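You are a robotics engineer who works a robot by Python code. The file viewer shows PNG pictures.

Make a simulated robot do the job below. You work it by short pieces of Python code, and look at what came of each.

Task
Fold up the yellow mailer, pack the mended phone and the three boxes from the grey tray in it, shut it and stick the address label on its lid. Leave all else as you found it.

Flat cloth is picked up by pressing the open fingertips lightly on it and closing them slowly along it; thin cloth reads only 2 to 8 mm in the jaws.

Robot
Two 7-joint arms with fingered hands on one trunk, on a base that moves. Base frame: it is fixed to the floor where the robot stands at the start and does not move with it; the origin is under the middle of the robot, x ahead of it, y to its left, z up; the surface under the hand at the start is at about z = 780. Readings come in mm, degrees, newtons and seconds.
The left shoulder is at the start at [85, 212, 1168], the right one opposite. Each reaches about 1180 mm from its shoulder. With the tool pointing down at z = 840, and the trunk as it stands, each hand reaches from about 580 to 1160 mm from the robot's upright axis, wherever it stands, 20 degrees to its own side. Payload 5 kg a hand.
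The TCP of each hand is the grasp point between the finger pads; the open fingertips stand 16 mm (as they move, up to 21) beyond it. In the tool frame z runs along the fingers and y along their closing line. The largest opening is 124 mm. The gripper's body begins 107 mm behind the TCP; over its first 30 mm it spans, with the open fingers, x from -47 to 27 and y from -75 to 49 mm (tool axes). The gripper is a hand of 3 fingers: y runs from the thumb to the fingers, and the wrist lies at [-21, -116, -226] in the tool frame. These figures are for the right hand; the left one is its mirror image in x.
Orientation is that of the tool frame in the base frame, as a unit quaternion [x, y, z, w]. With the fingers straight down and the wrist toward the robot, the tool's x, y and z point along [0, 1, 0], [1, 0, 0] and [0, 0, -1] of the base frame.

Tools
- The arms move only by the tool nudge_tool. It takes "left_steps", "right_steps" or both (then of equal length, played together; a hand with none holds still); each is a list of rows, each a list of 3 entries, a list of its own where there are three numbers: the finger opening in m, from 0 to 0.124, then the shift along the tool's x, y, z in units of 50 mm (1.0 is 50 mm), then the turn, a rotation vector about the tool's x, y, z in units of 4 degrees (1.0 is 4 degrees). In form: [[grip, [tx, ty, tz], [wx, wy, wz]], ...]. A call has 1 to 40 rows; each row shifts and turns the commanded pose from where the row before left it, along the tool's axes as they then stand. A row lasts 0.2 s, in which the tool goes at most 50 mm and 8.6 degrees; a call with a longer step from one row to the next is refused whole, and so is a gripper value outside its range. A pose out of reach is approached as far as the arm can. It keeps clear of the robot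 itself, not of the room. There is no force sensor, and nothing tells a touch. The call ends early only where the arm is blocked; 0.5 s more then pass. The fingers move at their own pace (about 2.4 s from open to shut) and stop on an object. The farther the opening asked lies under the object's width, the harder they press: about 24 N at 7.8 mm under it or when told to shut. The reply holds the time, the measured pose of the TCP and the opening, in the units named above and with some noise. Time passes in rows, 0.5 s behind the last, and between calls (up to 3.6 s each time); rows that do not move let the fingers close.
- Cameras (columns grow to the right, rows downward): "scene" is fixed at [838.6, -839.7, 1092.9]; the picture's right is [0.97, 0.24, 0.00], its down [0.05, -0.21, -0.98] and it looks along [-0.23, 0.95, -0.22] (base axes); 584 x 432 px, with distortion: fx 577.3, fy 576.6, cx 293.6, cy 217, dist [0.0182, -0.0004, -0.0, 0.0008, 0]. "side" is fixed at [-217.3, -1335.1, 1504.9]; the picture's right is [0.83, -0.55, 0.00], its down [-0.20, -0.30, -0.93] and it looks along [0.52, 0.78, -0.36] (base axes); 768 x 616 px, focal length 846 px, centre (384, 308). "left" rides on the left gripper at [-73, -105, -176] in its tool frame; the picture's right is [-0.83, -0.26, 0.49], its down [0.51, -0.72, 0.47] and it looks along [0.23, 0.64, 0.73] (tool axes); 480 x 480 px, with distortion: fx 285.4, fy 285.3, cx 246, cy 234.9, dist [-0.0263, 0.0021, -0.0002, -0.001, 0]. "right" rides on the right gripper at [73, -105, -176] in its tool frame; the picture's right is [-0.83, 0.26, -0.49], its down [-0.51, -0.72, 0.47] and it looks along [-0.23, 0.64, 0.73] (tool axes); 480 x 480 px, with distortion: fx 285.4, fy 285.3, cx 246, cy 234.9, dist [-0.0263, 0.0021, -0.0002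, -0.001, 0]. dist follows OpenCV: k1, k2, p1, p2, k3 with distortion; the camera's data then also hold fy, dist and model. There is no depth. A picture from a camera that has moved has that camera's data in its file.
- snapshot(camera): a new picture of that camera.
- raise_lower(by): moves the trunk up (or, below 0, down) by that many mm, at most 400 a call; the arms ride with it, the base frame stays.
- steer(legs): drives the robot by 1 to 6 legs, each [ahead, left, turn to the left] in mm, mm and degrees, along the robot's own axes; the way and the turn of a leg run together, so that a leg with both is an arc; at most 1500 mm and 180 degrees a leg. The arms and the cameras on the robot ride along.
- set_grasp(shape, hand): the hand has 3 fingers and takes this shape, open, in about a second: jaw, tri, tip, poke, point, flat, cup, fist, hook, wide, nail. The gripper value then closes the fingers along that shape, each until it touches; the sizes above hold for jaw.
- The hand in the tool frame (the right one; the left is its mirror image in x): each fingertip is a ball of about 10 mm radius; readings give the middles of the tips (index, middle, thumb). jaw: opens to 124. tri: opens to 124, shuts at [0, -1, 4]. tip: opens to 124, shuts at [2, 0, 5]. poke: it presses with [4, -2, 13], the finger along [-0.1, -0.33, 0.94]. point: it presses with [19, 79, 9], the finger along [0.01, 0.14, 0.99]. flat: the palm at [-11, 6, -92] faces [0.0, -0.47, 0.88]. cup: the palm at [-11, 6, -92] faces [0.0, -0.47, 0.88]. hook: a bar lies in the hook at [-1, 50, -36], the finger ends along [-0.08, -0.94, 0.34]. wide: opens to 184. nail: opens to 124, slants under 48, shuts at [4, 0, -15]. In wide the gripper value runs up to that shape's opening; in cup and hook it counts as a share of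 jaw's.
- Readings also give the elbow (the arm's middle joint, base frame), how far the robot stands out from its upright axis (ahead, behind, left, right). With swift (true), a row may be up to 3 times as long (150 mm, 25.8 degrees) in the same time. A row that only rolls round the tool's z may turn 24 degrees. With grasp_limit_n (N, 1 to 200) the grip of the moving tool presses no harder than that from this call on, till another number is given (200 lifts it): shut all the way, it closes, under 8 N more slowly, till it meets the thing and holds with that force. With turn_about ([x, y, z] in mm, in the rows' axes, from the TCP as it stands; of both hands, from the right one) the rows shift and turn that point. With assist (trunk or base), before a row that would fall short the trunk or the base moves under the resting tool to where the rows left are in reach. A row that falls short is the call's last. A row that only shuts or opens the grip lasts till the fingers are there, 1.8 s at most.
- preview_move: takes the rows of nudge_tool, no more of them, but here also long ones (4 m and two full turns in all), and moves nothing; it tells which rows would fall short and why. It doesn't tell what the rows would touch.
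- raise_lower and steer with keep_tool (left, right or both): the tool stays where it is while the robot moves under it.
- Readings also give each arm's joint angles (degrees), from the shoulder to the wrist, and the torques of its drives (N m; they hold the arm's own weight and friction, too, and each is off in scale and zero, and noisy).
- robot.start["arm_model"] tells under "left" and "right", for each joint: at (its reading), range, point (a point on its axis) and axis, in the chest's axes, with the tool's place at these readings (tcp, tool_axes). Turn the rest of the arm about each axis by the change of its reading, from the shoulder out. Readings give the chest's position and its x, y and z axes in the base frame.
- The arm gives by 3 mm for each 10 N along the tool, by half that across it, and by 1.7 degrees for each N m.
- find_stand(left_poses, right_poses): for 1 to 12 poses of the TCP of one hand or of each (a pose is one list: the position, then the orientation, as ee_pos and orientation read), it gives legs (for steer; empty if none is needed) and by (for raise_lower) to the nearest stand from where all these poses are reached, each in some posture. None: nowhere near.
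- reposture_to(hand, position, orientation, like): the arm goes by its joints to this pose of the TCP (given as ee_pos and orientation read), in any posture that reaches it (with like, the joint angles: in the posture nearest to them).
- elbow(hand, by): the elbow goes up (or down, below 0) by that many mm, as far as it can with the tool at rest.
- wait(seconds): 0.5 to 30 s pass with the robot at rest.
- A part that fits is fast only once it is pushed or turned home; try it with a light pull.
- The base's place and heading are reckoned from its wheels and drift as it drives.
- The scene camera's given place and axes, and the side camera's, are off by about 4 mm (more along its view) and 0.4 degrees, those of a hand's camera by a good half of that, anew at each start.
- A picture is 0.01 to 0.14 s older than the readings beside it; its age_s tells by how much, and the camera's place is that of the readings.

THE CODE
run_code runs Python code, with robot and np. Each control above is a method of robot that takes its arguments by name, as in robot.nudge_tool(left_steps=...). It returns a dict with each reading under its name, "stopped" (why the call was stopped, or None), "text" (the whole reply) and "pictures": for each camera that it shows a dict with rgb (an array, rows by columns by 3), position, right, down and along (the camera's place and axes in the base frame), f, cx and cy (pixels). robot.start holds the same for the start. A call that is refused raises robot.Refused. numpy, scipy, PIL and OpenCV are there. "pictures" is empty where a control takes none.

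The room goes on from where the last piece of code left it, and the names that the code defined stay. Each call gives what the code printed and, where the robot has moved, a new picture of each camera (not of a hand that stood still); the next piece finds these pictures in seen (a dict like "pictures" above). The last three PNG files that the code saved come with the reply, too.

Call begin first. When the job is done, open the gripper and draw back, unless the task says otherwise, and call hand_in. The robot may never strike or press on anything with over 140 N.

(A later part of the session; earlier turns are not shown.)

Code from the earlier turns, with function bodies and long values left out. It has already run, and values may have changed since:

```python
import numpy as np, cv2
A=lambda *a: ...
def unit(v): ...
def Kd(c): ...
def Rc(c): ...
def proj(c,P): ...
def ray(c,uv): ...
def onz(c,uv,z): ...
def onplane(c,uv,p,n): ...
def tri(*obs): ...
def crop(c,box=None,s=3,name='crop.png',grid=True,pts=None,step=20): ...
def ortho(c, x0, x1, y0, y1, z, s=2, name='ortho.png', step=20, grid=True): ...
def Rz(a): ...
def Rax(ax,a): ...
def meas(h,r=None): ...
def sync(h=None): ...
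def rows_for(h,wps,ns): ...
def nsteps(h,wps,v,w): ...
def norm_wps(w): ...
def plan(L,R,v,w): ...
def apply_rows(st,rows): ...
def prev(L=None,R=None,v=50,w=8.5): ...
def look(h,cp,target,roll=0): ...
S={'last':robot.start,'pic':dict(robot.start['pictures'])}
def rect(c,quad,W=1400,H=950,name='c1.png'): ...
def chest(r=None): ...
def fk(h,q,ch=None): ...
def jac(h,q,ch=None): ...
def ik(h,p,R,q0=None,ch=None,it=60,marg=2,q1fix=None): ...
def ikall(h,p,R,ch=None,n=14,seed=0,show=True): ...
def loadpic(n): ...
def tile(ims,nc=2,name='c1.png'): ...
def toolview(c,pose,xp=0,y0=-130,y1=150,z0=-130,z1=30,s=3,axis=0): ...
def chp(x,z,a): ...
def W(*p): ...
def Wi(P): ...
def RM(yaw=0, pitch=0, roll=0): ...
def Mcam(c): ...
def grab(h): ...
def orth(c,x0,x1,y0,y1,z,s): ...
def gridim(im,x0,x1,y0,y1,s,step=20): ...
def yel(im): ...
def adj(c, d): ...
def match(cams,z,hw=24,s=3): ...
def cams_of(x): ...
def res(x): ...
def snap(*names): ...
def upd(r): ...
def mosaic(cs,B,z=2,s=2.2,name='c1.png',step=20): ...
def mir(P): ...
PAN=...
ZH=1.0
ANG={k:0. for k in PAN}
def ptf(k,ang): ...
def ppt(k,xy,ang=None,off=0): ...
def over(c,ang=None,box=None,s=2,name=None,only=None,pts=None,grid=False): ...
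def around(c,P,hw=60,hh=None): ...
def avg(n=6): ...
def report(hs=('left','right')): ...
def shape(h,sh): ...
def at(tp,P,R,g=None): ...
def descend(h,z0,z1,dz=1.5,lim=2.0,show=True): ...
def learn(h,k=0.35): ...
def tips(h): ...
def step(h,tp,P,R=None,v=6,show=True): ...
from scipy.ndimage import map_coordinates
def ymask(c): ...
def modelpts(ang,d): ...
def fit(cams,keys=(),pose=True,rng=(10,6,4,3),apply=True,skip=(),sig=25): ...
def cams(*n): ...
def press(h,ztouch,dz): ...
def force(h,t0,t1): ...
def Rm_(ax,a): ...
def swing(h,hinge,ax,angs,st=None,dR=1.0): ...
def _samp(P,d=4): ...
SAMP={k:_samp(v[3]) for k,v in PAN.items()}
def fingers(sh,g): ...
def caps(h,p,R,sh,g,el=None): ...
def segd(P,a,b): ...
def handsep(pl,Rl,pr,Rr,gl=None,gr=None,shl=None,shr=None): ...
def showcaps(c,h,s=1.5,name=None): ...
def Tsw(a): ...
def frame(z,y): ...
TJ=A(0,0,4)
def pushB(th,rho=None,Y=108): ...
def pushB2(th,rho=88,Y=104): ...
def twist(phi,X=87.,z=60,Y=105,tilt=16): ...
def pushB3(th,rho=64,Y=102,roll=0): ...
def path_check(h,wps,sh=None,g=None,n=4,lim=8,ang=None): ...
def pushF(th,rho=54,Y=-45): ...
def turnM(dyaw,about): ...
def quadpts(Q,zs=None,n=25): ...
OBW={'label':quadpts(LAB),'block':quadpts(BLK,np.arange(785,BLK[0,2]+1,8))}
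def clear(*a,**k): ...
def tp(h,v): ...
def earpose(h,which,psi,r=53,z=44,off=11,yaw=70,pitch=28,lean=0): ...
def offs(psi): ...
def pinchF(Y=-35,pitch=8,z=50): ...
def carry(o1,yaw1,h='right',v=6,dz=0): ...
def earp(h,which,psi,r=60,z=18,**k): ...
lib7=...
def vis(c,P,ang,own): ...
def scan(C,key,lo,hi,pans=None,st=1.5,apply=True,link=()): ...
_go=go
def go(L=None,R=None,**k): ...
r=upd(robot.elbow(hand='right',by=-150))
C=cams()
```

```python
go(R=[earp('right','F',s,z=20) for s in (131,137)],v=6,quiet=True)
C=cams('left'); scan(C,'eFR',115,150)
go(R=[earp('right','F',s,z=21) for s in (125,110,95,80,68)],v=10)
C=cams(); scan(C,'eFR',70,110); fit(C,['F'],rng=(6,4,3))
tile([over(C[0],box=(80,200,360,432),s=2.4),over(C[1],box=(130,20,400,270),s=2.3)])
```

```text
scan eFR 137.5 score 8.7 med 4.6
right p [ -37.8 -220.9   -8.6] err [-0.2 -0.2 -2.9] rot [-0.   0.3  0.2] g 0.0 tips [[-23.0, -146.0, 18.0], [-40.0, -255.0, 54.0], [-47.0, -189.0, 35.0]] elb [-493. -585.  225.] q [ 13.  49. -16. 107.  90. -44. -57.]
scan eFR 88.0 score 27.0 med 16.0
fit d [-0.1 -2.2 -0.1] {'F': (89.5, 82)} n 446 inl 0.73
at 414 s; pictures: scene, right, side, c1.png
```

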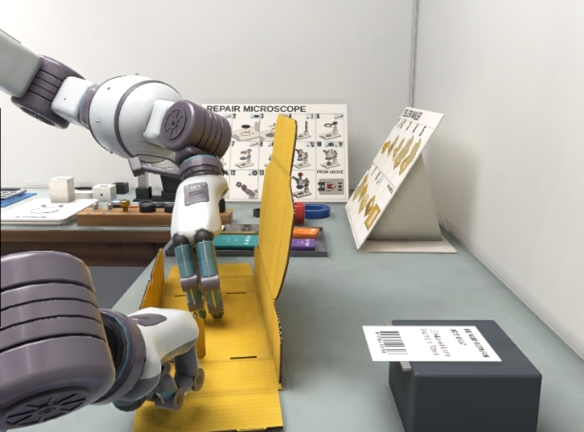

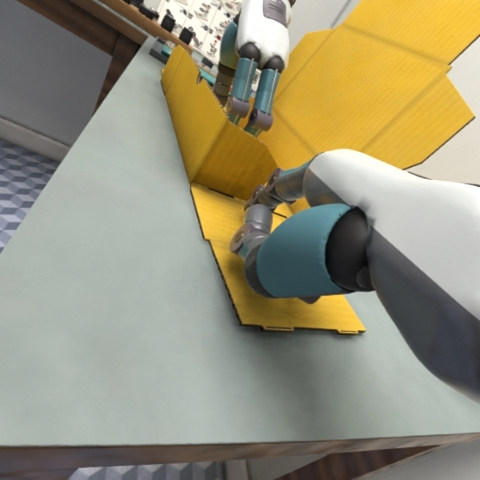

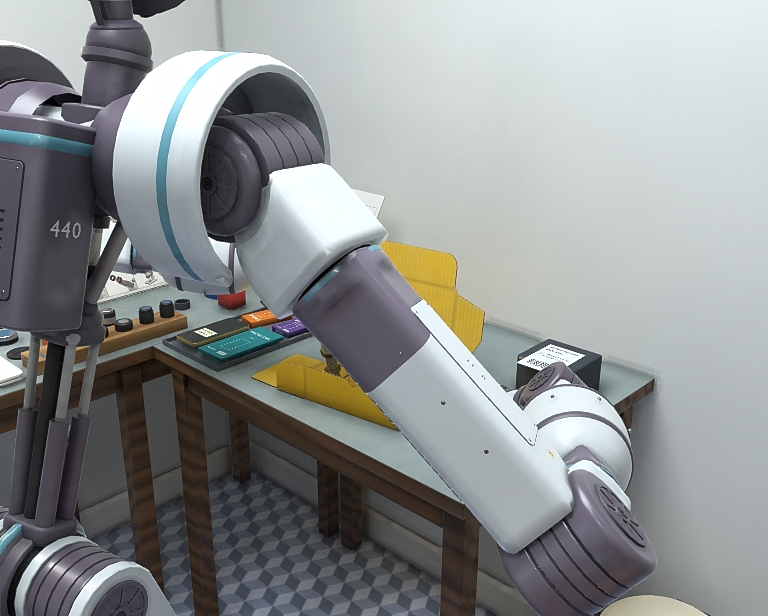

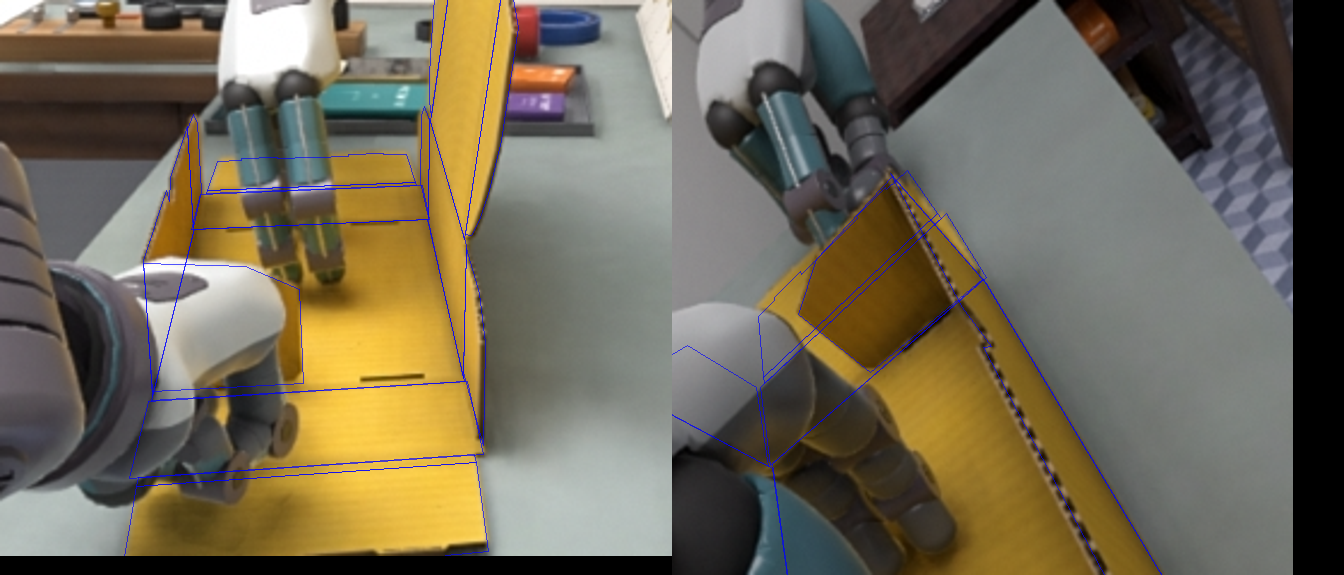

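```python
ANG['eFR']=89
def earp(h,which,psi,r=60,z=20,**k):
    if which=='F': yaw=np.interp(psi,[0,110],[40,88]); lean=np.interp(psi,[0,60],[3,0])
    else: yaw=np.interp(psi,[0,60,135],[70,72,62]); lean=np.interp(psi,[0,40,90],[-19,-10,0])
    return earpose(h,which,psi,r,z,k.get('off',13.5),k.get('yaw',yaw),k.get('pitch',20),k.get('lean',lean))
q=None
for psi in (-12,0,15,30,60,90,110,137):
    p,R=earp('right','B',psi); q,e,el=ik('right',p,R,q); clear('right',p,R,'point',ang={'eBR':max(psi,0)},lim=14,el=el)
print(q,handsep(*S['left'][:2],p,R))
p,R=earp('right','B',-10)
wl=[(W(Wi(S['right'][0])+A(0,-55,15)),),(W(Wi(p)+A(-30,-45,15)),R),(W(Wi(p)+A(0,-35,5)),R),(p,R)]
path_check('right',wl,lim=8); prev(R=wl+[earp('right','B',s) for s in range(0,140,10)])
```

```text
right [  83. -243.   -3.] palm-label:1 ix2-eBR:14 md0-label:8 
right [  71. -247.   -3.] palm-label:9 ix1-eBR:5 ix2-eBR:2 
right [  57. -248.   -4.] ix1-eBR:6 ix2-eBR:2 
right [  43. -246.   -5.] ix1-eBR:6 ix2-eBR:2 
right [  20. -229.   -6.] ix1-eBR:8 ix2-eBR:2 
right [   3. -200.   -7.] ix1-eBR:9 ix2-eBR:3 
right [  -1. -178.   -7.] ix0-eFR:10 ix1-eFR:-0 ix2-eFR:3 
right [   5. -150.   -7.] th2-eFR:-6 ix0-eFR:12 ix1-eBR:10 ix2-eBR:4 
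[ 22.8  44.4 -24.2 104.9  79.3 -42.  -45.9] (43, 'md0', 'ix1')
   right [  81. -279.    2.] palm-label:5 md0-label:7 
   right [  81. -270.    1.] palm-label:3 md0-label:7 
   right [  81. -261.   -0.] palm-label:3 
   right [  81. -252.   -2.] palm-label:2 
   right [  81. -244.   -3.] palm-label:2 
every row is in reach
right fingertips at the last pose, as now bent (base frame): [[604.0, -214.0, 797.0], [625.0, -321.0, 833.0], [595.0, -263.0, 815.0]]
at 414 s; pictures: scene, side
```

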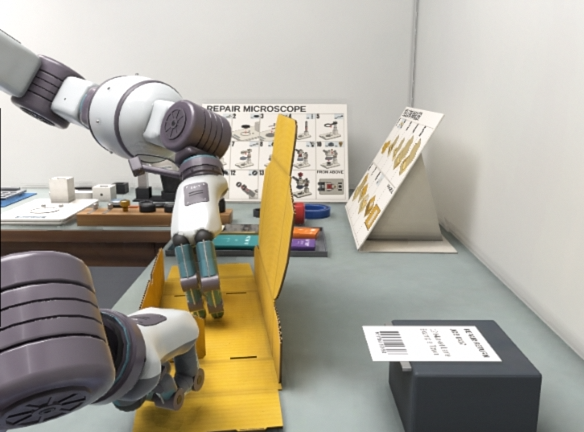

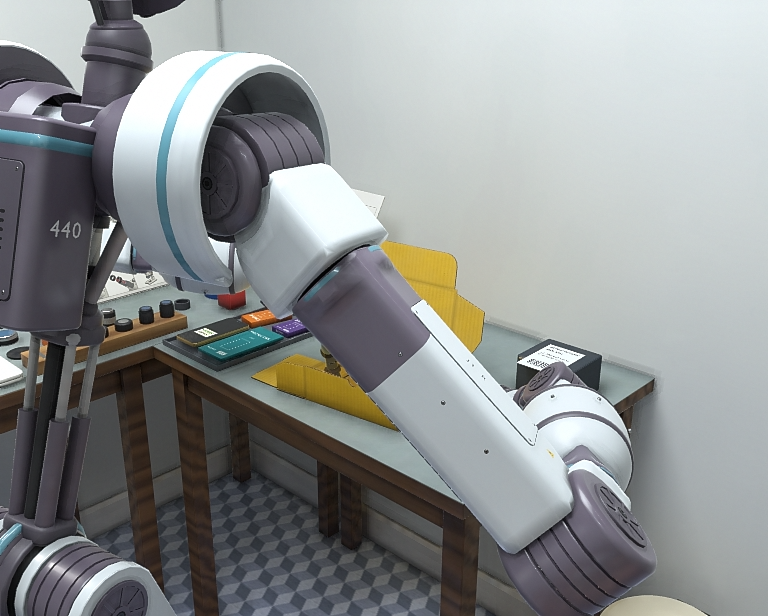

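```python
def margin(h,p,R,sh,ang,contact,g=0.12,ob=None,tab=True):
    a=dict(ANG); a.update(ang); PT_={k:ppt(k,SAMP[k][::2],a) for k in PAN}; PT_.update({n:Wi(P) for n,P in OBW.items()}); m=99
    for n,a_,b_,r in caps(h,p,R,sh,g,None):
        for k,P in PT_.items():
            if (n,k) in contact or (n in [c[0] for c in contact] and k in('base','SL','SR','sL','sR','IL','IR')): continue
            d=segd(P,a_,b_).min()-r-1
            if k in OBW: d-=8
            m=min(m,d)
        if n not in [c[0] for c in contact]: m=min(m,min(a_[2],b_[2])-r-2)
    return m
import itertools
for psi,r in ((-8,62),(15,62),(50,60),(90,56),(112,54),(137,54)):
    res_=[]
    for yaw,pi,lean in itertools.product((45,60,75,90,100),(10,16,22),(-20,-13,-6,0)):
        p,R=earpose('right','B',psi,r,20,13.5,yaw,pi,lean); res_.append((round(margin('right',p,R,'point',{'eBR':max(psi,0)},[('ix2','eBR')]),1),yaw,pi,lean))
    print(psi,sorted(res_)[::-1][:7])
```

```text
-8 [(np.float64(12.0), 60, 10, -13), (np.float64(10.2), 75, 10, -6), (np.float64(10.1), 60, 16, -13), (np.float64(9.5), 45, 16, -20), (np.float64(8.9), 75, 16, -6), (np.float64(8.8), 45, 22, -20), (np.float64(8.4), 60, 22, -13)]
15 [(np.float64(7.4), 75, 10, -20), (np.float64(7.3), 75, 22, -20), (np.float64(7.3), 60, 10, -20), (np.float64(6.9), 75, 16, -20), (np.float64(6.4), 60, 16, -20), (np.float64(6.3), 45, 10, -20), (np.float64(5.8), 75, 10, -13)]
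50 [(np.float64(10.8), 75, 22, -20), (np.float64(10.7), 90, 16, -20), (np.float64(10.6), 90, 22, -13), (np.float64(9.7), 100, 22, -6), (np.float64(9.7), 90, 22, -20), (np.float64(9.6), 75, 16, -20), (np.float64(9.4), 100, 16, -13)]
90 [(np.float64(10.5), 90, 22, 0), (np.float64(10.5), 75, 22, -6), (np.float64(10.3), 90, 22, -6), (np.float64(10.2), 90, 22, -13), (np.float64(10.2), 75, 22, 0), (np.float64(10.2), 75, 22, -13), (np.float64(10.1), 75, 22, -20)]
112 [(np.float64(10.0), 90, 22, 0), (np.float64(10.0), 75, 22, -6), (np.float64(9.4), 90, 22, -6), (np.float64(9.3), 75, 22, -13), (np.float64(9.2), 60, 22, -13), (np.float64(8.6), 60, 22, -20), (np.float64(8.3), 90, 22, -13)]
137 [(np.float64(8.5), 75, 22, -6), (np.float64(8.3), 75, 22, 0), (np.float64(7.3), 75, 16, 0), (np.float64(5.9), 75, 10, 0), (np.float64(3.9), 75, 16, -6), (np.float64(3.7), 75, 22, -13), (np.float64(1.3), 60, 16, -20)]
at 414 s; pictures: none, as the robot has not moved
```

```python
def earp(h,which,psi,z=20,**k):
    I=lambda v:np.interp(psi,[-8,15,50,90,137],v)
    if which=='F': yaw,lean,pi,r=I([40,48,62,82,88]),I([3,2,0,0,0]),20,I([60,60,60,58,56])
    else: yaw,lean,pi,r=I([60,66,75,78,80]),I([-15,-17,-14,-6,-3]),I([12,15,21,22,22]),I([62,62,60,56,54])
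    return earpose(h,which,psi,k.get('r',r),z,k.get('off',13.5),yaw,pi,lean)
p,R=earp('right','B',-9)
wl=[(W(Wi(S['right'][0])+A(0,-55,15)),),(W(Wi(p)+A(-40,-40,12)),R),(W(Wi(p)+A(0,-30,4)),R),(p,R)]
path_check('right',wl,lim=10)
go(R=wl,v=15); learn('right',.5)
go(R=[earp('right','B',s) for s in range(0,61,10)],v=9)
ANG['eBR']=60; C=cams(); fit(C,['B','lid'],rng=(6,4,3),skip=('eBR',)); scan(C,'eBR',30,90)
```

```text
right [  71. -261.   12.] ix2-eBR:10 
   right [  71. -254.   11.] ix2-eBR:10 
   right [  71. -246.   10.] ix2-eBR:10 
right p [  69.6 -247.9    7.5] err [-1.3 -1.7 -2.5] rot [-0.   0.1  0. ] g 0.0 tips [[94.0, -172.0, 18.0], [86.0, -274.0, 71.0], [76.0, -211.0, 47.0]] elb [-354. -545.  243.] q [ 39.  46. -28.  89.  85. -64. -39.]
right p [  22.8 -228.1   -8.2] err [-0.5 -0.3 -0.4] rot [ 0.2  0.  -0.2] g 0.0 tips [[28.0, -153.0, 20.0], [40.0, -263.0, 51.0], [17.0, -200.0, 39.0]] elb [-393. -537.  210.] q [ 32.  44. -22.  87. 100. -66. -64.]
fit d [-0.1  2.7  0. ] {'B': (88.5, 0), 'lid': (-4.6, 3)} n 413 inl 0.75
scan eBR 58.5 score 11.9 med 3.7
at 420 s; pictures: scene, right, side
```

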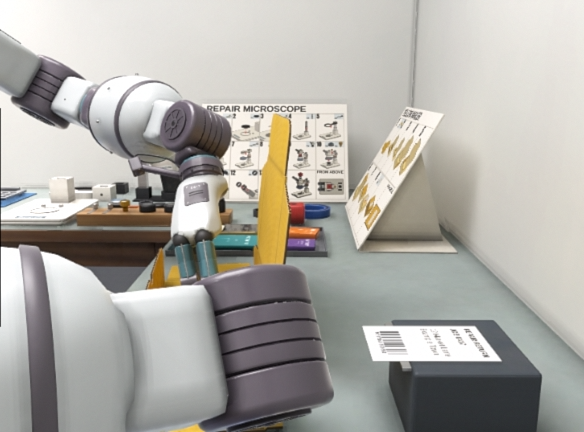

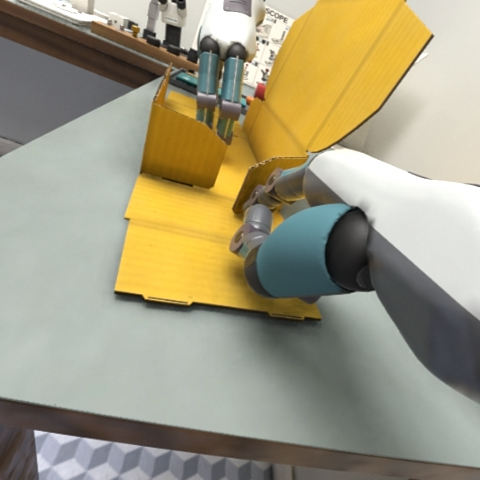

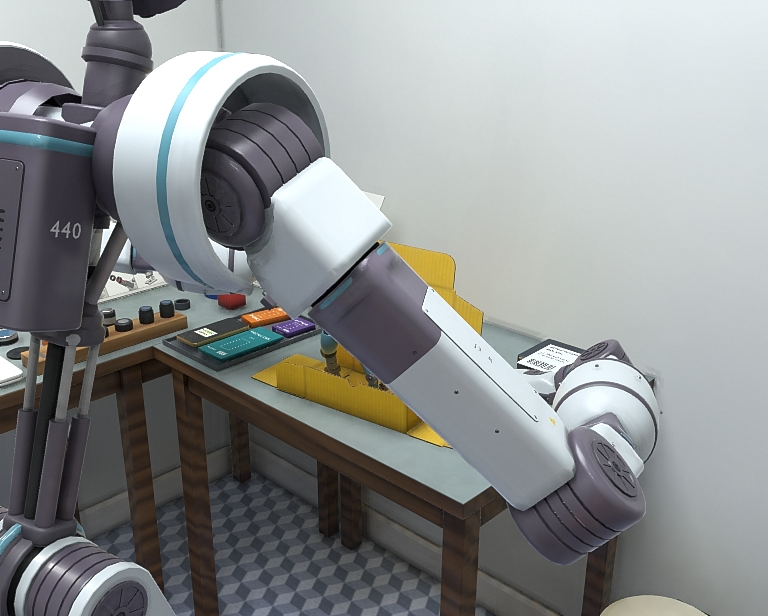

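```python
go(R=[earp('right','B',s) for s in (70,80,90,100,110,120,130,138)],v=9)
C=cams(); ANG['eBR']=135; fit(C,['B','lid'],rng=(6,4,3),skip=('eBR',),apply=False); scan(C,'eBR',110,155)
go(R=[earp('right','B',s) for s in (125,110,95,80,70)],v=10,quiet=True)
p=Wi(S['right'][0]); go(R=[(W(p+A(-10,-40,30)),),(W(-90,-220,130),RM(35,5))],v=20); learn('right')
C=cams(); ANG['eBR']=89; fit(C,['B','lid','F'],rng=(6,4,3)); scan(C,'eBR',70,110); scan(C,'eFR',70,110)
tile([over(C[0],box=(80,200,360,432),s=2.4),over(C[2],box=(60,100,360,350),s=2.2)])
```

```text
right p [  31.6 -155.1  -10.4] err [ 0.1 -0.1 -0.9] rot [-0.  -0.1 -0.1] g 118.9 tips [[27.0, -81.0, 19.0], [41.0, -190.0, 50.0], [16.0, -129.0, 35.0]] elb [-384. -512.  188.] q [ 33.  40. -25.  90.  96. -62. -68.]
fit d [ 0.2 -0.9  0.1] {'B': (87.2, 1), 'lid': (-4.4, 4)} n 449 inl 0.73
scan eBR 144.5 score 3.1 med 1.3
right p [ -89.5 -219.1  128.5] err [ 0.5  0.9 -1.5] rot [-0.1  0.  -0.2] g 118.9 tips [[-38.0, -160.0, 134.0], [-94.0, -237.0, 197.0], [-74.0, -181.0, 164.0]] elb [-494. -628.  277.] q [ 12.  57. -12. 136.  43. -61.  16.]
fit d [-0.1 -4.8 -0.1] {'B': (88.8, 1), 'lid': (-6.8, 3), 'F': (89.2, 84)} n 495 inl 0.73
scan eBR 95.5 score 20.5 med 14.9
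scan eFR 91.0 score 35.6 med 21.0
at 429 s; pictures: scene, right, side, c1.png
```

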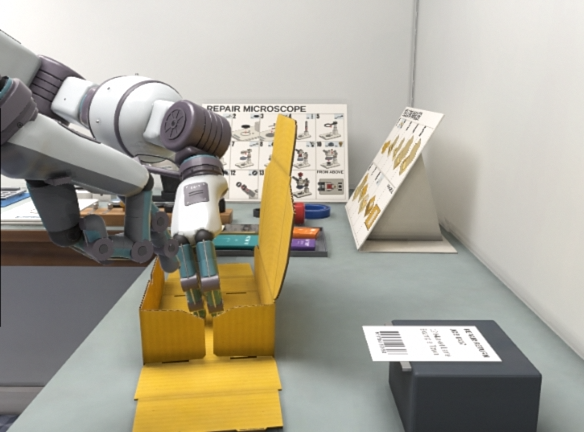

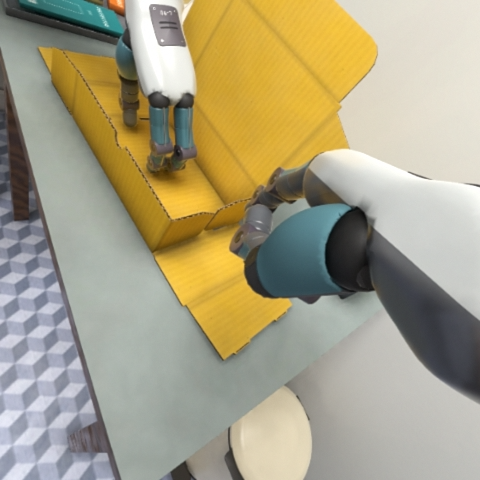

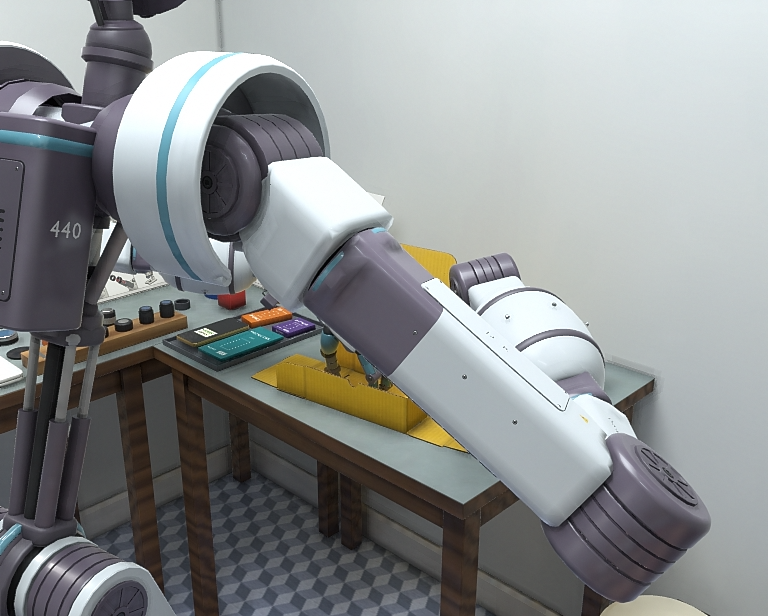

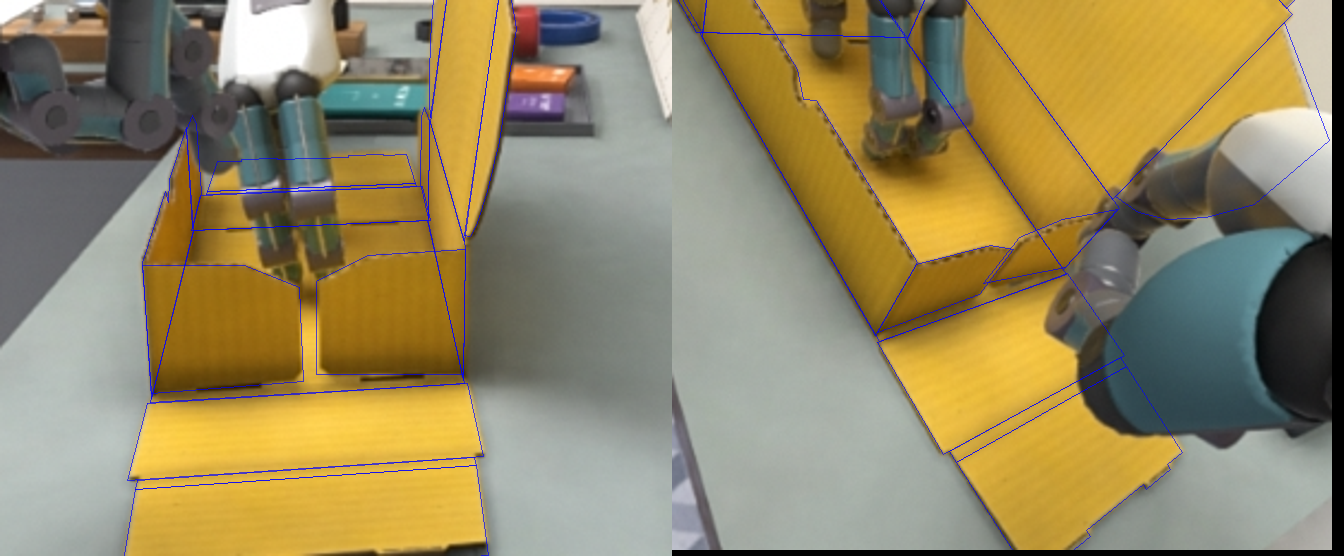

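```python
def TW(*p): return A(590,-130,780)+A(*p)@Rz(12.3).T
OBW['tray']=np.vstack([quadpts(TW([(-172,310,17),(140,310,17),(140,540,17),(-172,540,17)]),n=40),quadpts(TW([(-155,335,28),(135,335,28),(135,530,28),(-155,530,28)]),n=30)])
OBW['sheet']=quadpts(TW([(195,350,0),(195,720,0),(320,720,270),(320,350,270)]),n=30)
shape('right','jaw')
p=Wi(S['left'][0]); go(L=[(W(p+A(0,0,30)),),(W(p+A(0,0,100)),),(W(-90,210,140),RM(-40,15))],R=[(None,None,0.07)],v=22,quiet=True); learn('left'); shape('left','point')
RRh=Rm_((0,1,0),-8)@RM(90,0)
wl=[(W(-15,-60,125),RRh,0.07),at(TJ,(-5,-35,110),RRh),at(TJ,(-5,-35,40),RRh)]; path_check('right',wl)
go(R=wl,v=20); learn('right',.5); C=cams(); fit(C,['F','B','lid'],rng=(8,6,4,3))
press('right',17,7)
for w_,psi in (('F',-12),('F',50),('F',137),('B',-9),('B',15),('B',60),('B',137)):
    p,R=earp('left',w_,psi); clear('left',p,R,'point',ang={'e'+w_+'L':max(psi,0),**({'eFL':90} if w_=='B' else {})},lim=12)
    if psi>100: print(handsep(p,R,*S['right'][:2]))
```

```text
right p [ -5.5 -33.6  44.3] err [0.  1.4 0.3] rot [-0.1  0.1 -0.2] g 70.1 tips [[-14.0, 10.0, 38.0], [9.0, 11.0, 41.0], [-4.0, -79.0, 40.0]] elb [-304. -481.  213.] q [ 46.  38. -44. 108.  65. -67. -42.]
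fit d [-0.1  0.3  0.1] {'F': (89.1, 96), 'B': (89.2, 13), 'lid': (-7.4, 5)} n 527 inl 0.8
right p [ -5.6 -34.2  19.5] err [-0.   0.4  9.5] rot [ 0.5  0.  -0.1] g 69.4 tips [[-13.0, 9.0, 14.0], [9.0, 10.0, 17.0], [-5.0, -80.0, 15.0]] elb [-315. -478.  205.] q [ 45.  37. -44. 106.  65. -65. -44.]
 force~ [ 0.2  0.2 22.9] [[8.1, 43.3, 5.1], [-14.1, 44.2, 5.0], [-0.5, -45.8, 4.1]]
left [-141.  229.   -9.] ix2-table:10 
left [-53. 234.  -7.] ix1-eFL:8 ix2-eFL:2 
left [ -9. 154.  -7.] ix1-eFL:9 ix2-eFL:4 
(37, 'ix1', 'md0')
left [ 71. 246.  10.] ix2-eBL:11 
left [ 51. 251.   5.] ix1-eBL:6 ix2-eBL:2 
left [ 23. 228.  -8.] ix1-eBL:10 ix2-eBL:3 
left [ 31. 156. -10.] palm-DL:5 ix1-eBL:8 ix2-eBL:4 
(36, 'ix2', 'md1')
at 441 s; pictures: scene, right, left, side
```

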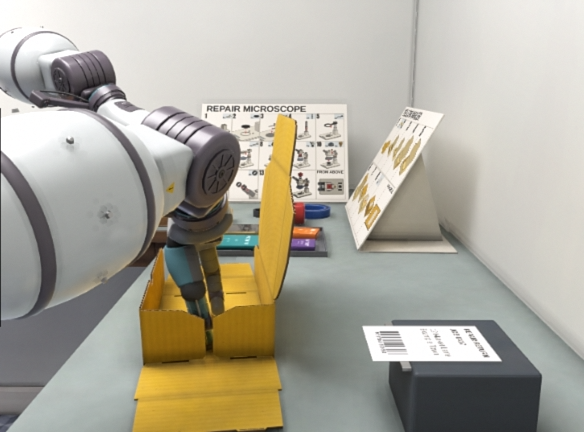

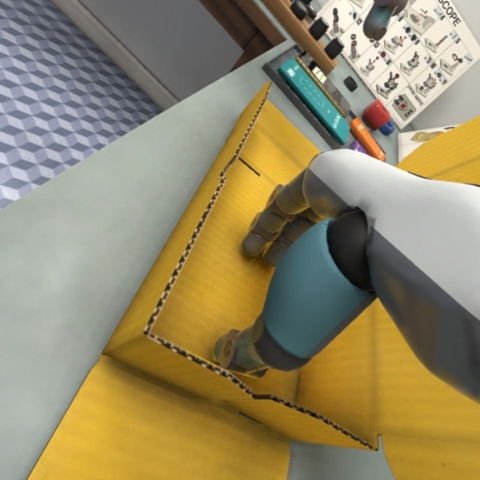

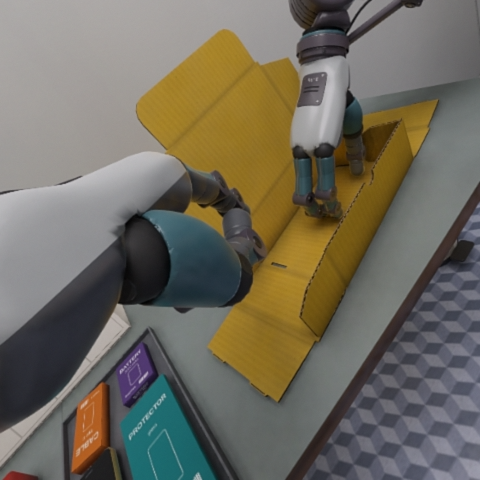

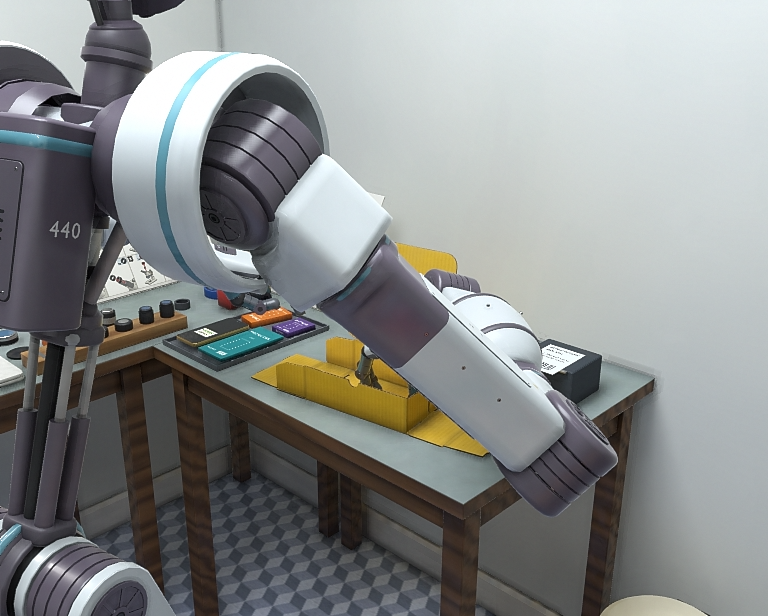

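```python
report(['left'])
p,R=earp('left','F',-14)
go(L=[(p+A(0,0,60),R),(p,R)],v=18); learn('left',.5)
go(L=[earp('left','F',s) for s in range(-5,46,10)],v=9)
ANG['eFL']=45; C=cams(); fit(C,['F'],rng=(6,4,3),skip=('eFL',),apply=False); scan(C,'eFL',15,80)
```

```text
left p [-90.3 211.  141.6] err [-0.8  1.2  1.1] rot [ 0.2 -0.2 -0.1] g 119.0 tips [[-45.0, 147.0, 162.0], [-101.0, 238.0, 206.0], [-84.0, 177.0, 182.0]] elb [-516.  646.  394.] q [ 48.  71. -55. 130.  49. -32.  17.]
left p [-143.6  228.    -7.9] err [-0.5 -0.1  1. ] rot [ 0.2 -0.3 -0.2] g 119.0 tips [[-101.0, 166.0, 21.0], [-162.0, 259.0, 53.0], [-143.0, 196.0, 34.0]] elb [-583.  628.  341.] q [ 22.  68. -49. 120.  18. -11.  27.]
left p [-59.2 235.3  -8.3] err [ 1.  -1.1 -1.5] rot [-0.1  0.4 -0.1] g 0.1 tips [[-40.0, 163.0, 19.0], [-63.0, 269.0, 54.0], [-67.0, 204.0, 34.0]] elb [-362.  615.  481.] q [  99.   60. -130.  104.   28.   14.   35.]
fit d [0.2 1.1 0. ] {'F': (91.0, 98)} n 477 inl 0.84
scan eFL 48.0 score 14.8 med 10.0
at 448 s; pictures: scene, left, side
```

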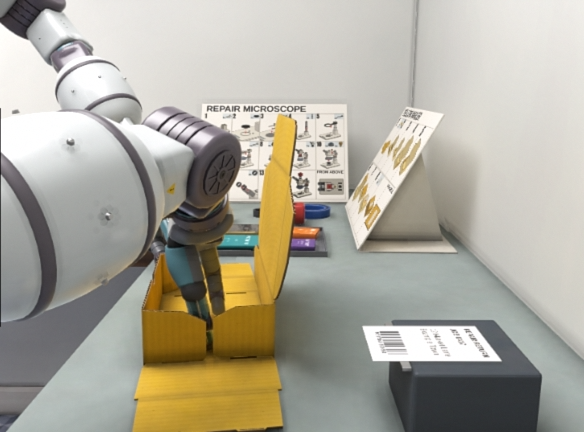

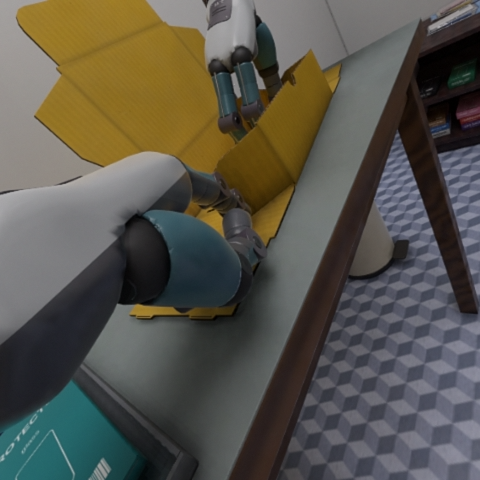

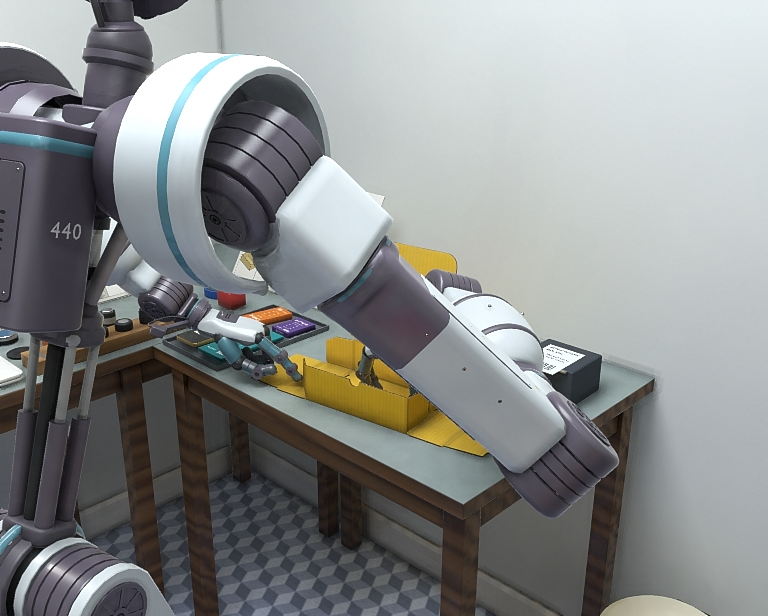

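```python
wl=[earp('left','F',s) for s in (55,65,75,85,95,105,115,125,131,136)]
r=robot.preview_move(left_steps=plan(wl,None,50,8.5)['left'][0]); print(r['text'][:200])
if r['text'].startswith('every'):
    go(L=wl,v=9)
    C=cams(); scan(C,'eFL',110,155)
    go(L=[earp('left','F',s) for s in (125,110,95,80,68)],v=10)
    C=cams(); ANG['eFL']=90; fit(C,['F'],rng=(6,4,3)); scan(C,'eFL',70,110)
```

```text
every row is in reach
left fingertips at the last pose, as now bent (base frame): [[505.0, -77.0, 799.0], [492.0, 32.0, 834.0], [481.0, -34.0, 815.0]]
left p [ -7.4 155.1  -7.5] err [ 0.7  0.5 -0.8] rot [-0.  -0.1  0.4] g 119.0 tips [[-22.0, 82.0, 20.0], [5.0, 187.0, 55.0], [-29.0, 131.0, 35.0]] elb [-247.  527.  480.] q [ 101.   42. -130.   87.   -1.   36.   57.]
scan eFL 137.0 score 18.9 med 10.3
left p [-28.  221.9  -8.4] err [ 1.1  0.3 -1.7] rot [0.2 0.2 0.1] g 119.0 tips [[-22.0, 147.0, 18.0], [-25.0, 256.0, 54.0], [-41.0, 192.0, 34.0]] elb [-321.  590.  472.] q [  98.   54. -127.   95.    3.   24.   57.]
fit d [-0.5 -0.9  0.1] {'F': (90.6, 90)} n 478 inl 0.79
scan eFL 86.5 score 22.1 med 15.5
at 455 s; pictures: scene, left, side
```

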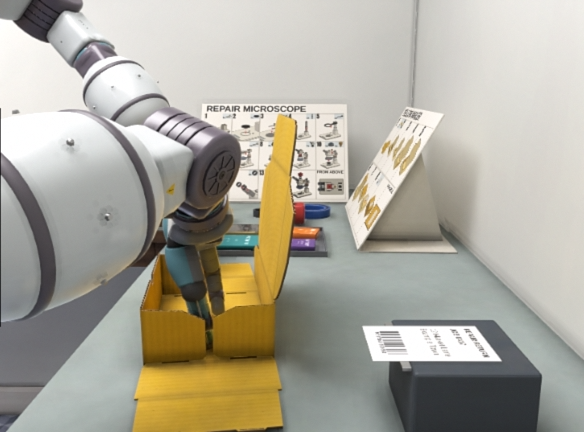

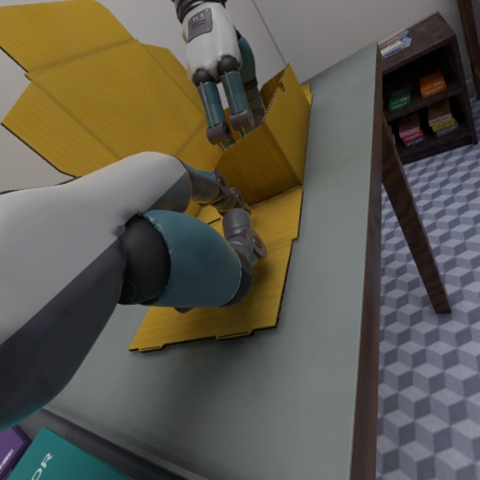

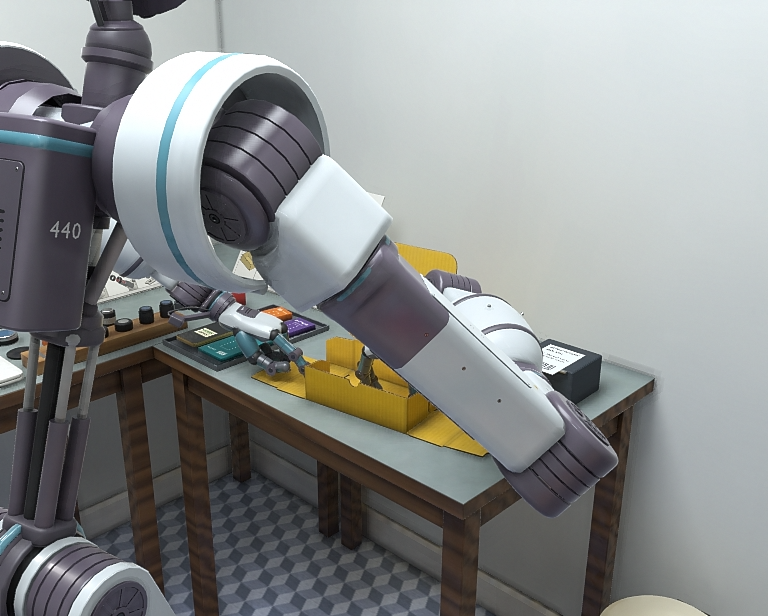

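```python
def can(L=None,R=None):
    pl=plan(L,R,50,8.5); r=robot.preview_move(**{k+'_steps':x[0] for k,x in pl.items()}); ok=r['text'].startswith('every')
    if not ok: print(r['text'][:500])
    return ok
p,R=earp('left','B',-9)
wl=[(W(Wi(S['left'][0])+A(0,58,18)),),(W(Wi(p)+A(-40,42,14)),R),(W(Wi(p)+A(0,32,6)),R),(p,R)]
path_check('left',wl,lim=8)
if can(L=wl+[earp('left','B',s) for s in range(0,140,15)]):
    go(L=wl,v=15); learn('left',.5)
    go(L=[earp('left','B',s) for s in range(0,61,10)],v=9)
    ANG['eBL']=60; C=cams(); fit(C,['B','lid'],rng=(6,4,3),skip=('eBL',),apply=False); scan(C,'eBL',30,90)
```

```text
left p [ 70.4 247.9   7.5] err [-0.4  1.7 -2.5] rot [-0.1 -0.1  0.2] g 119.0 tips [[95.0, 173.0, 18.0], [88.0, 274.0, 71.0], [76.0, 212.0, 46.0]] elb [-245.  533.  497.] q [ 104.   43. -128.   80.  -21.   31.  105.]
left p [ 25.2 227.8  -8.4] err [ 1.9 -0.1 -0.6] rot [0.2 0.4 0.2] g 0.0 tips [[31.0, 153.0, 19.0], [44.0, 263.0, 50.0], [19.0, 200.0, 37.0]] elb [-282.  556.  437.] q [  92.   47. -116.   78.  -16.   43.   83.]
fit d [ 0.1 -0.1 -0. ] {'B': (90.5, 17), 'lid': (-7.3, 5)} n 503 inl 0.77
scan eBL 60.0 score 23.5 med 12.9
at 460 s; pictures: scene, left, side
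```

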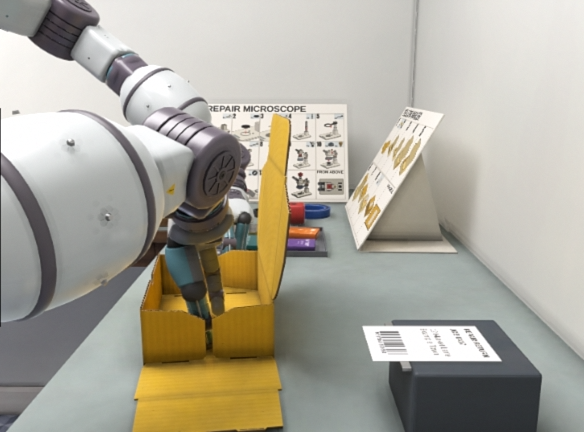

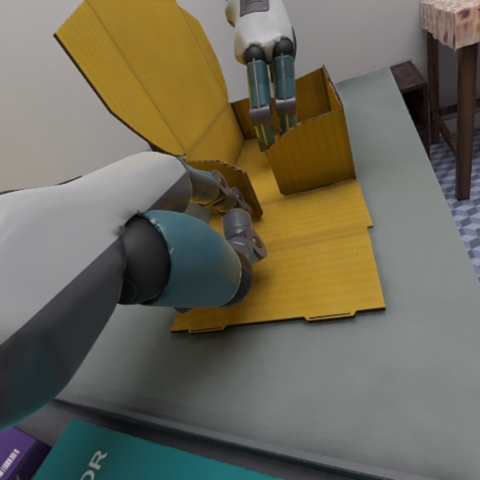

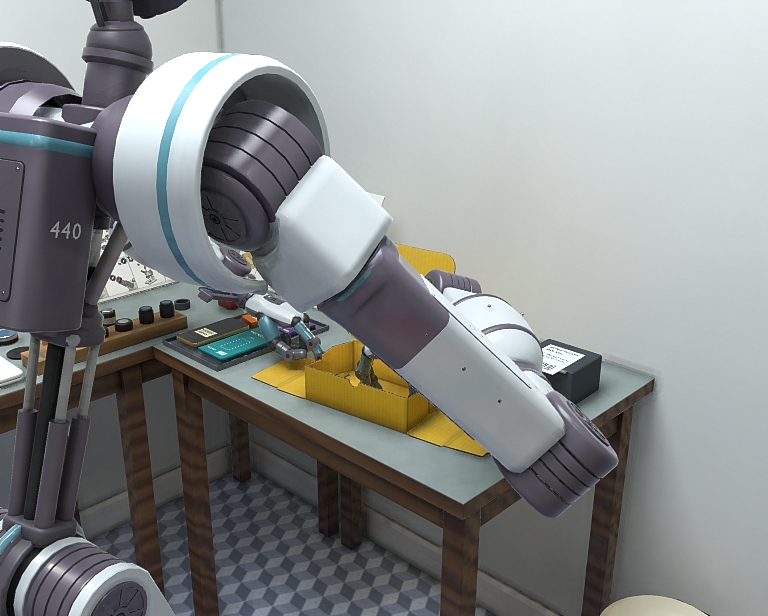

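```python
go(L=[earp('left','B',s) for s in (70,80,90,100,110,120,130,137)],v=9)
C=cams(); scan(C,'eBL',110,155)
go(L=[earp('left','B',s) for s in (125,110,95,80,70)],v=10,quiet=True)
p=Wi(S['left'][0]); go(L=[(W(p+A(-10,30,35)),),(W(-20,230,120),RM(-70,5))],v=20); learn('left')
C=cams(); ANG['eBL']=89; fit(C,['B','lid','F'],rng=(6,4,3)); scan(C,'eBL',70,110); scan(C,'eFL',70,110)
tile([over(C[1],box=(180,20,480,400),s=2.)],1)
```

```text
left p [ 30.4 155.3 -10.1] err [-0.5 -0.5 -0.6] rot [-0.3  0.4  0.1] g 119.2 tips [[26.0, 82.0, 19.0], [42.0, 191.0, 50.0], [15.0, 130.0, 34.0]] elb [-273.  540.  417.] q [  89.   45. -111.   82.  -17.   37.   76.]
scan eBL 138.5 score 12.4 med 7.1
left p [-18.6 230.5 120.2] err [1.4 0.5 0.2] rot [-0.3 -0.  -0. ] g 119.2 tips [[-10.0, 152.0, 127.0], [-10.0, 249.0, 188.0], [-28.0, 192.0, 155.0]] elb [-324.  596.  590.] q [ 121.   55. -135.  108.  -45.   22.  116.]
fit d [ 0.1  0.1 -0.1] {'B': (89.4, 16), 'lid': (-8.2, 7), 'F': (90.5, 94)} n 538 inl 0.73
scan eBL 88.0 score 20.1 med 12.9
scan eFL 86.5 score 29.4 med 17.0
at 468 s; pictures: scene, left, side, c1.png
```

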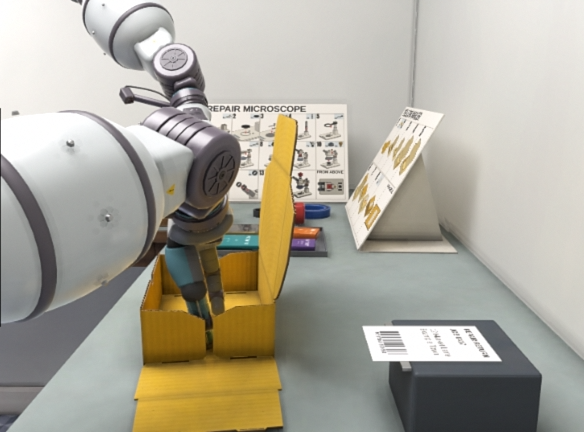

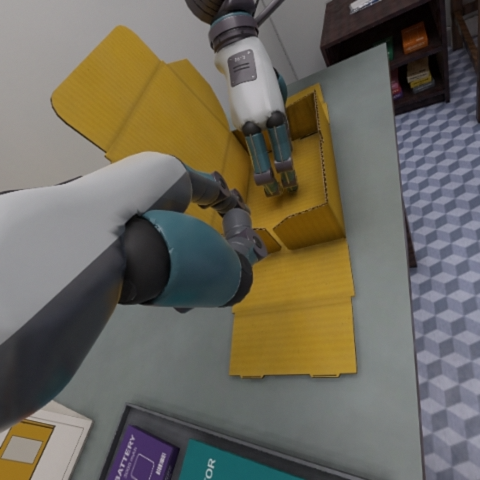

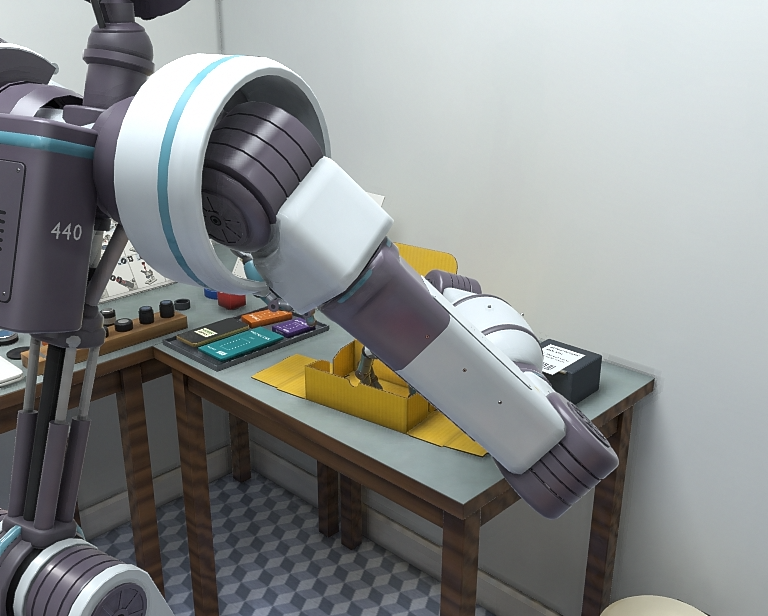

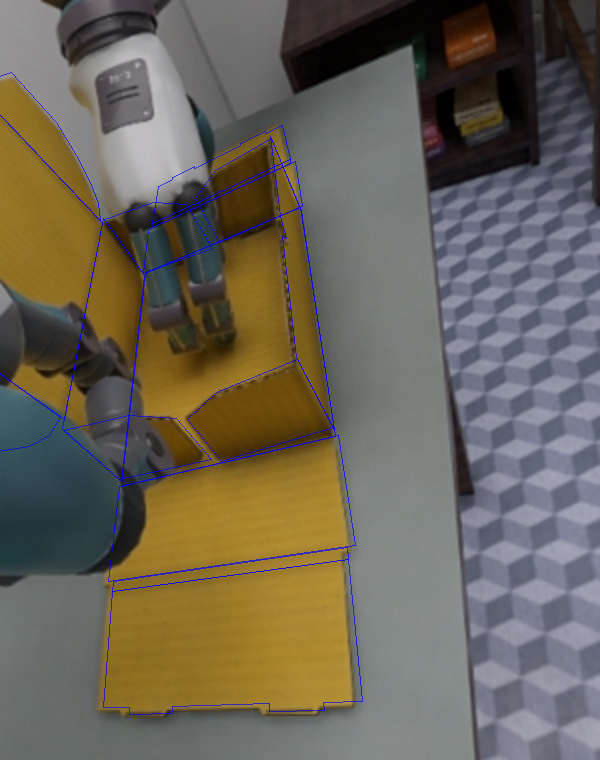

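```python
p=Wi(S['right'][0]); go(R=[(W(p+A(0,0,25)),)],quiet=True); go(R=(None,None,0.03),quiet=True)
go(R=[at(TJ,(-3,-52,40),RRh)],quiet=True); learn('right'); clear('right'); press('right',18,7)
go(L=(W(-10,240,120),RM(-90,5)),quiet=True)
r=upd(robot.elbow(hand='left',by=-260)); print(r['stopped']); report(['left'])
shape('left','nail'); go(L=(None,None,0.047),quiet=True); upd(robot.wait(seconds=0.5)); ft=A(S['last']['left_fingertips']); print(ft)
THL=A(-1.5,-34.3,-16.3); R0=RM(-90,5)
go(L=at(THL,(0,278,60),R0),quiet=True); learn('left',.5)
C=cams(); fit(C,['F'],rng=(6,4,3)); clear('left',*at(THL,(0,278,11),R0)[:2],lim=20)
mosaic([dict(C[1],hand=None)],(-110,110,170,350),z=2,s=4,step=10);
```

```text
right [ -3. -52.  43.] th1-eBR:14 th2-eBR:13 
right p [ -4.3 -51.3  20.5] err [-0.9  0.9  9.5] rot [ 0.5  0.2 -0.1] g 28.9 tips [[-11.0, -28.0, 15.0], [11.0, -27.0, 18.0], [-4.0, -77.0, 16.0]] elb [-317. -489.  211.] q [ 44.  39. -44. 107.  66. -65. -46.]
 force~ [-0.1  0.8 20.5] [[7.9, 23.1, 4.5], [-14.9, 24.3, 4.9], [0.2, -25.8, 4.5]]
None
left p [ -8.4 240.3 120.9] err [1.6 0.3 0.9] rot [-0.2  0.1 -0.1] g 119.2 tips [[-27.0, 164.0, 127.0], [6.0, 255.0, 189.0], [-31.0, 207.0, 156.0]] elb [-388.  549.  285.] q [ 54.  47. -40.  98. -85.  79. 116.]
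[[ -3.4  33.  -14.7]
 [ 13.   -4.8 -57. ]
 [ -3.3 -34.6 -15.5]]
fit d [ 0.6  0.9 -0. ] {'F': (89.6, 88)} n 485 inl 0.82
left [  2. 242.  -2.] th1-tray:3 th2-tray:4 ix1-IL:13 ix2-IL:3
at 484 s; pictures: scene, right, left, side, c1.png
```

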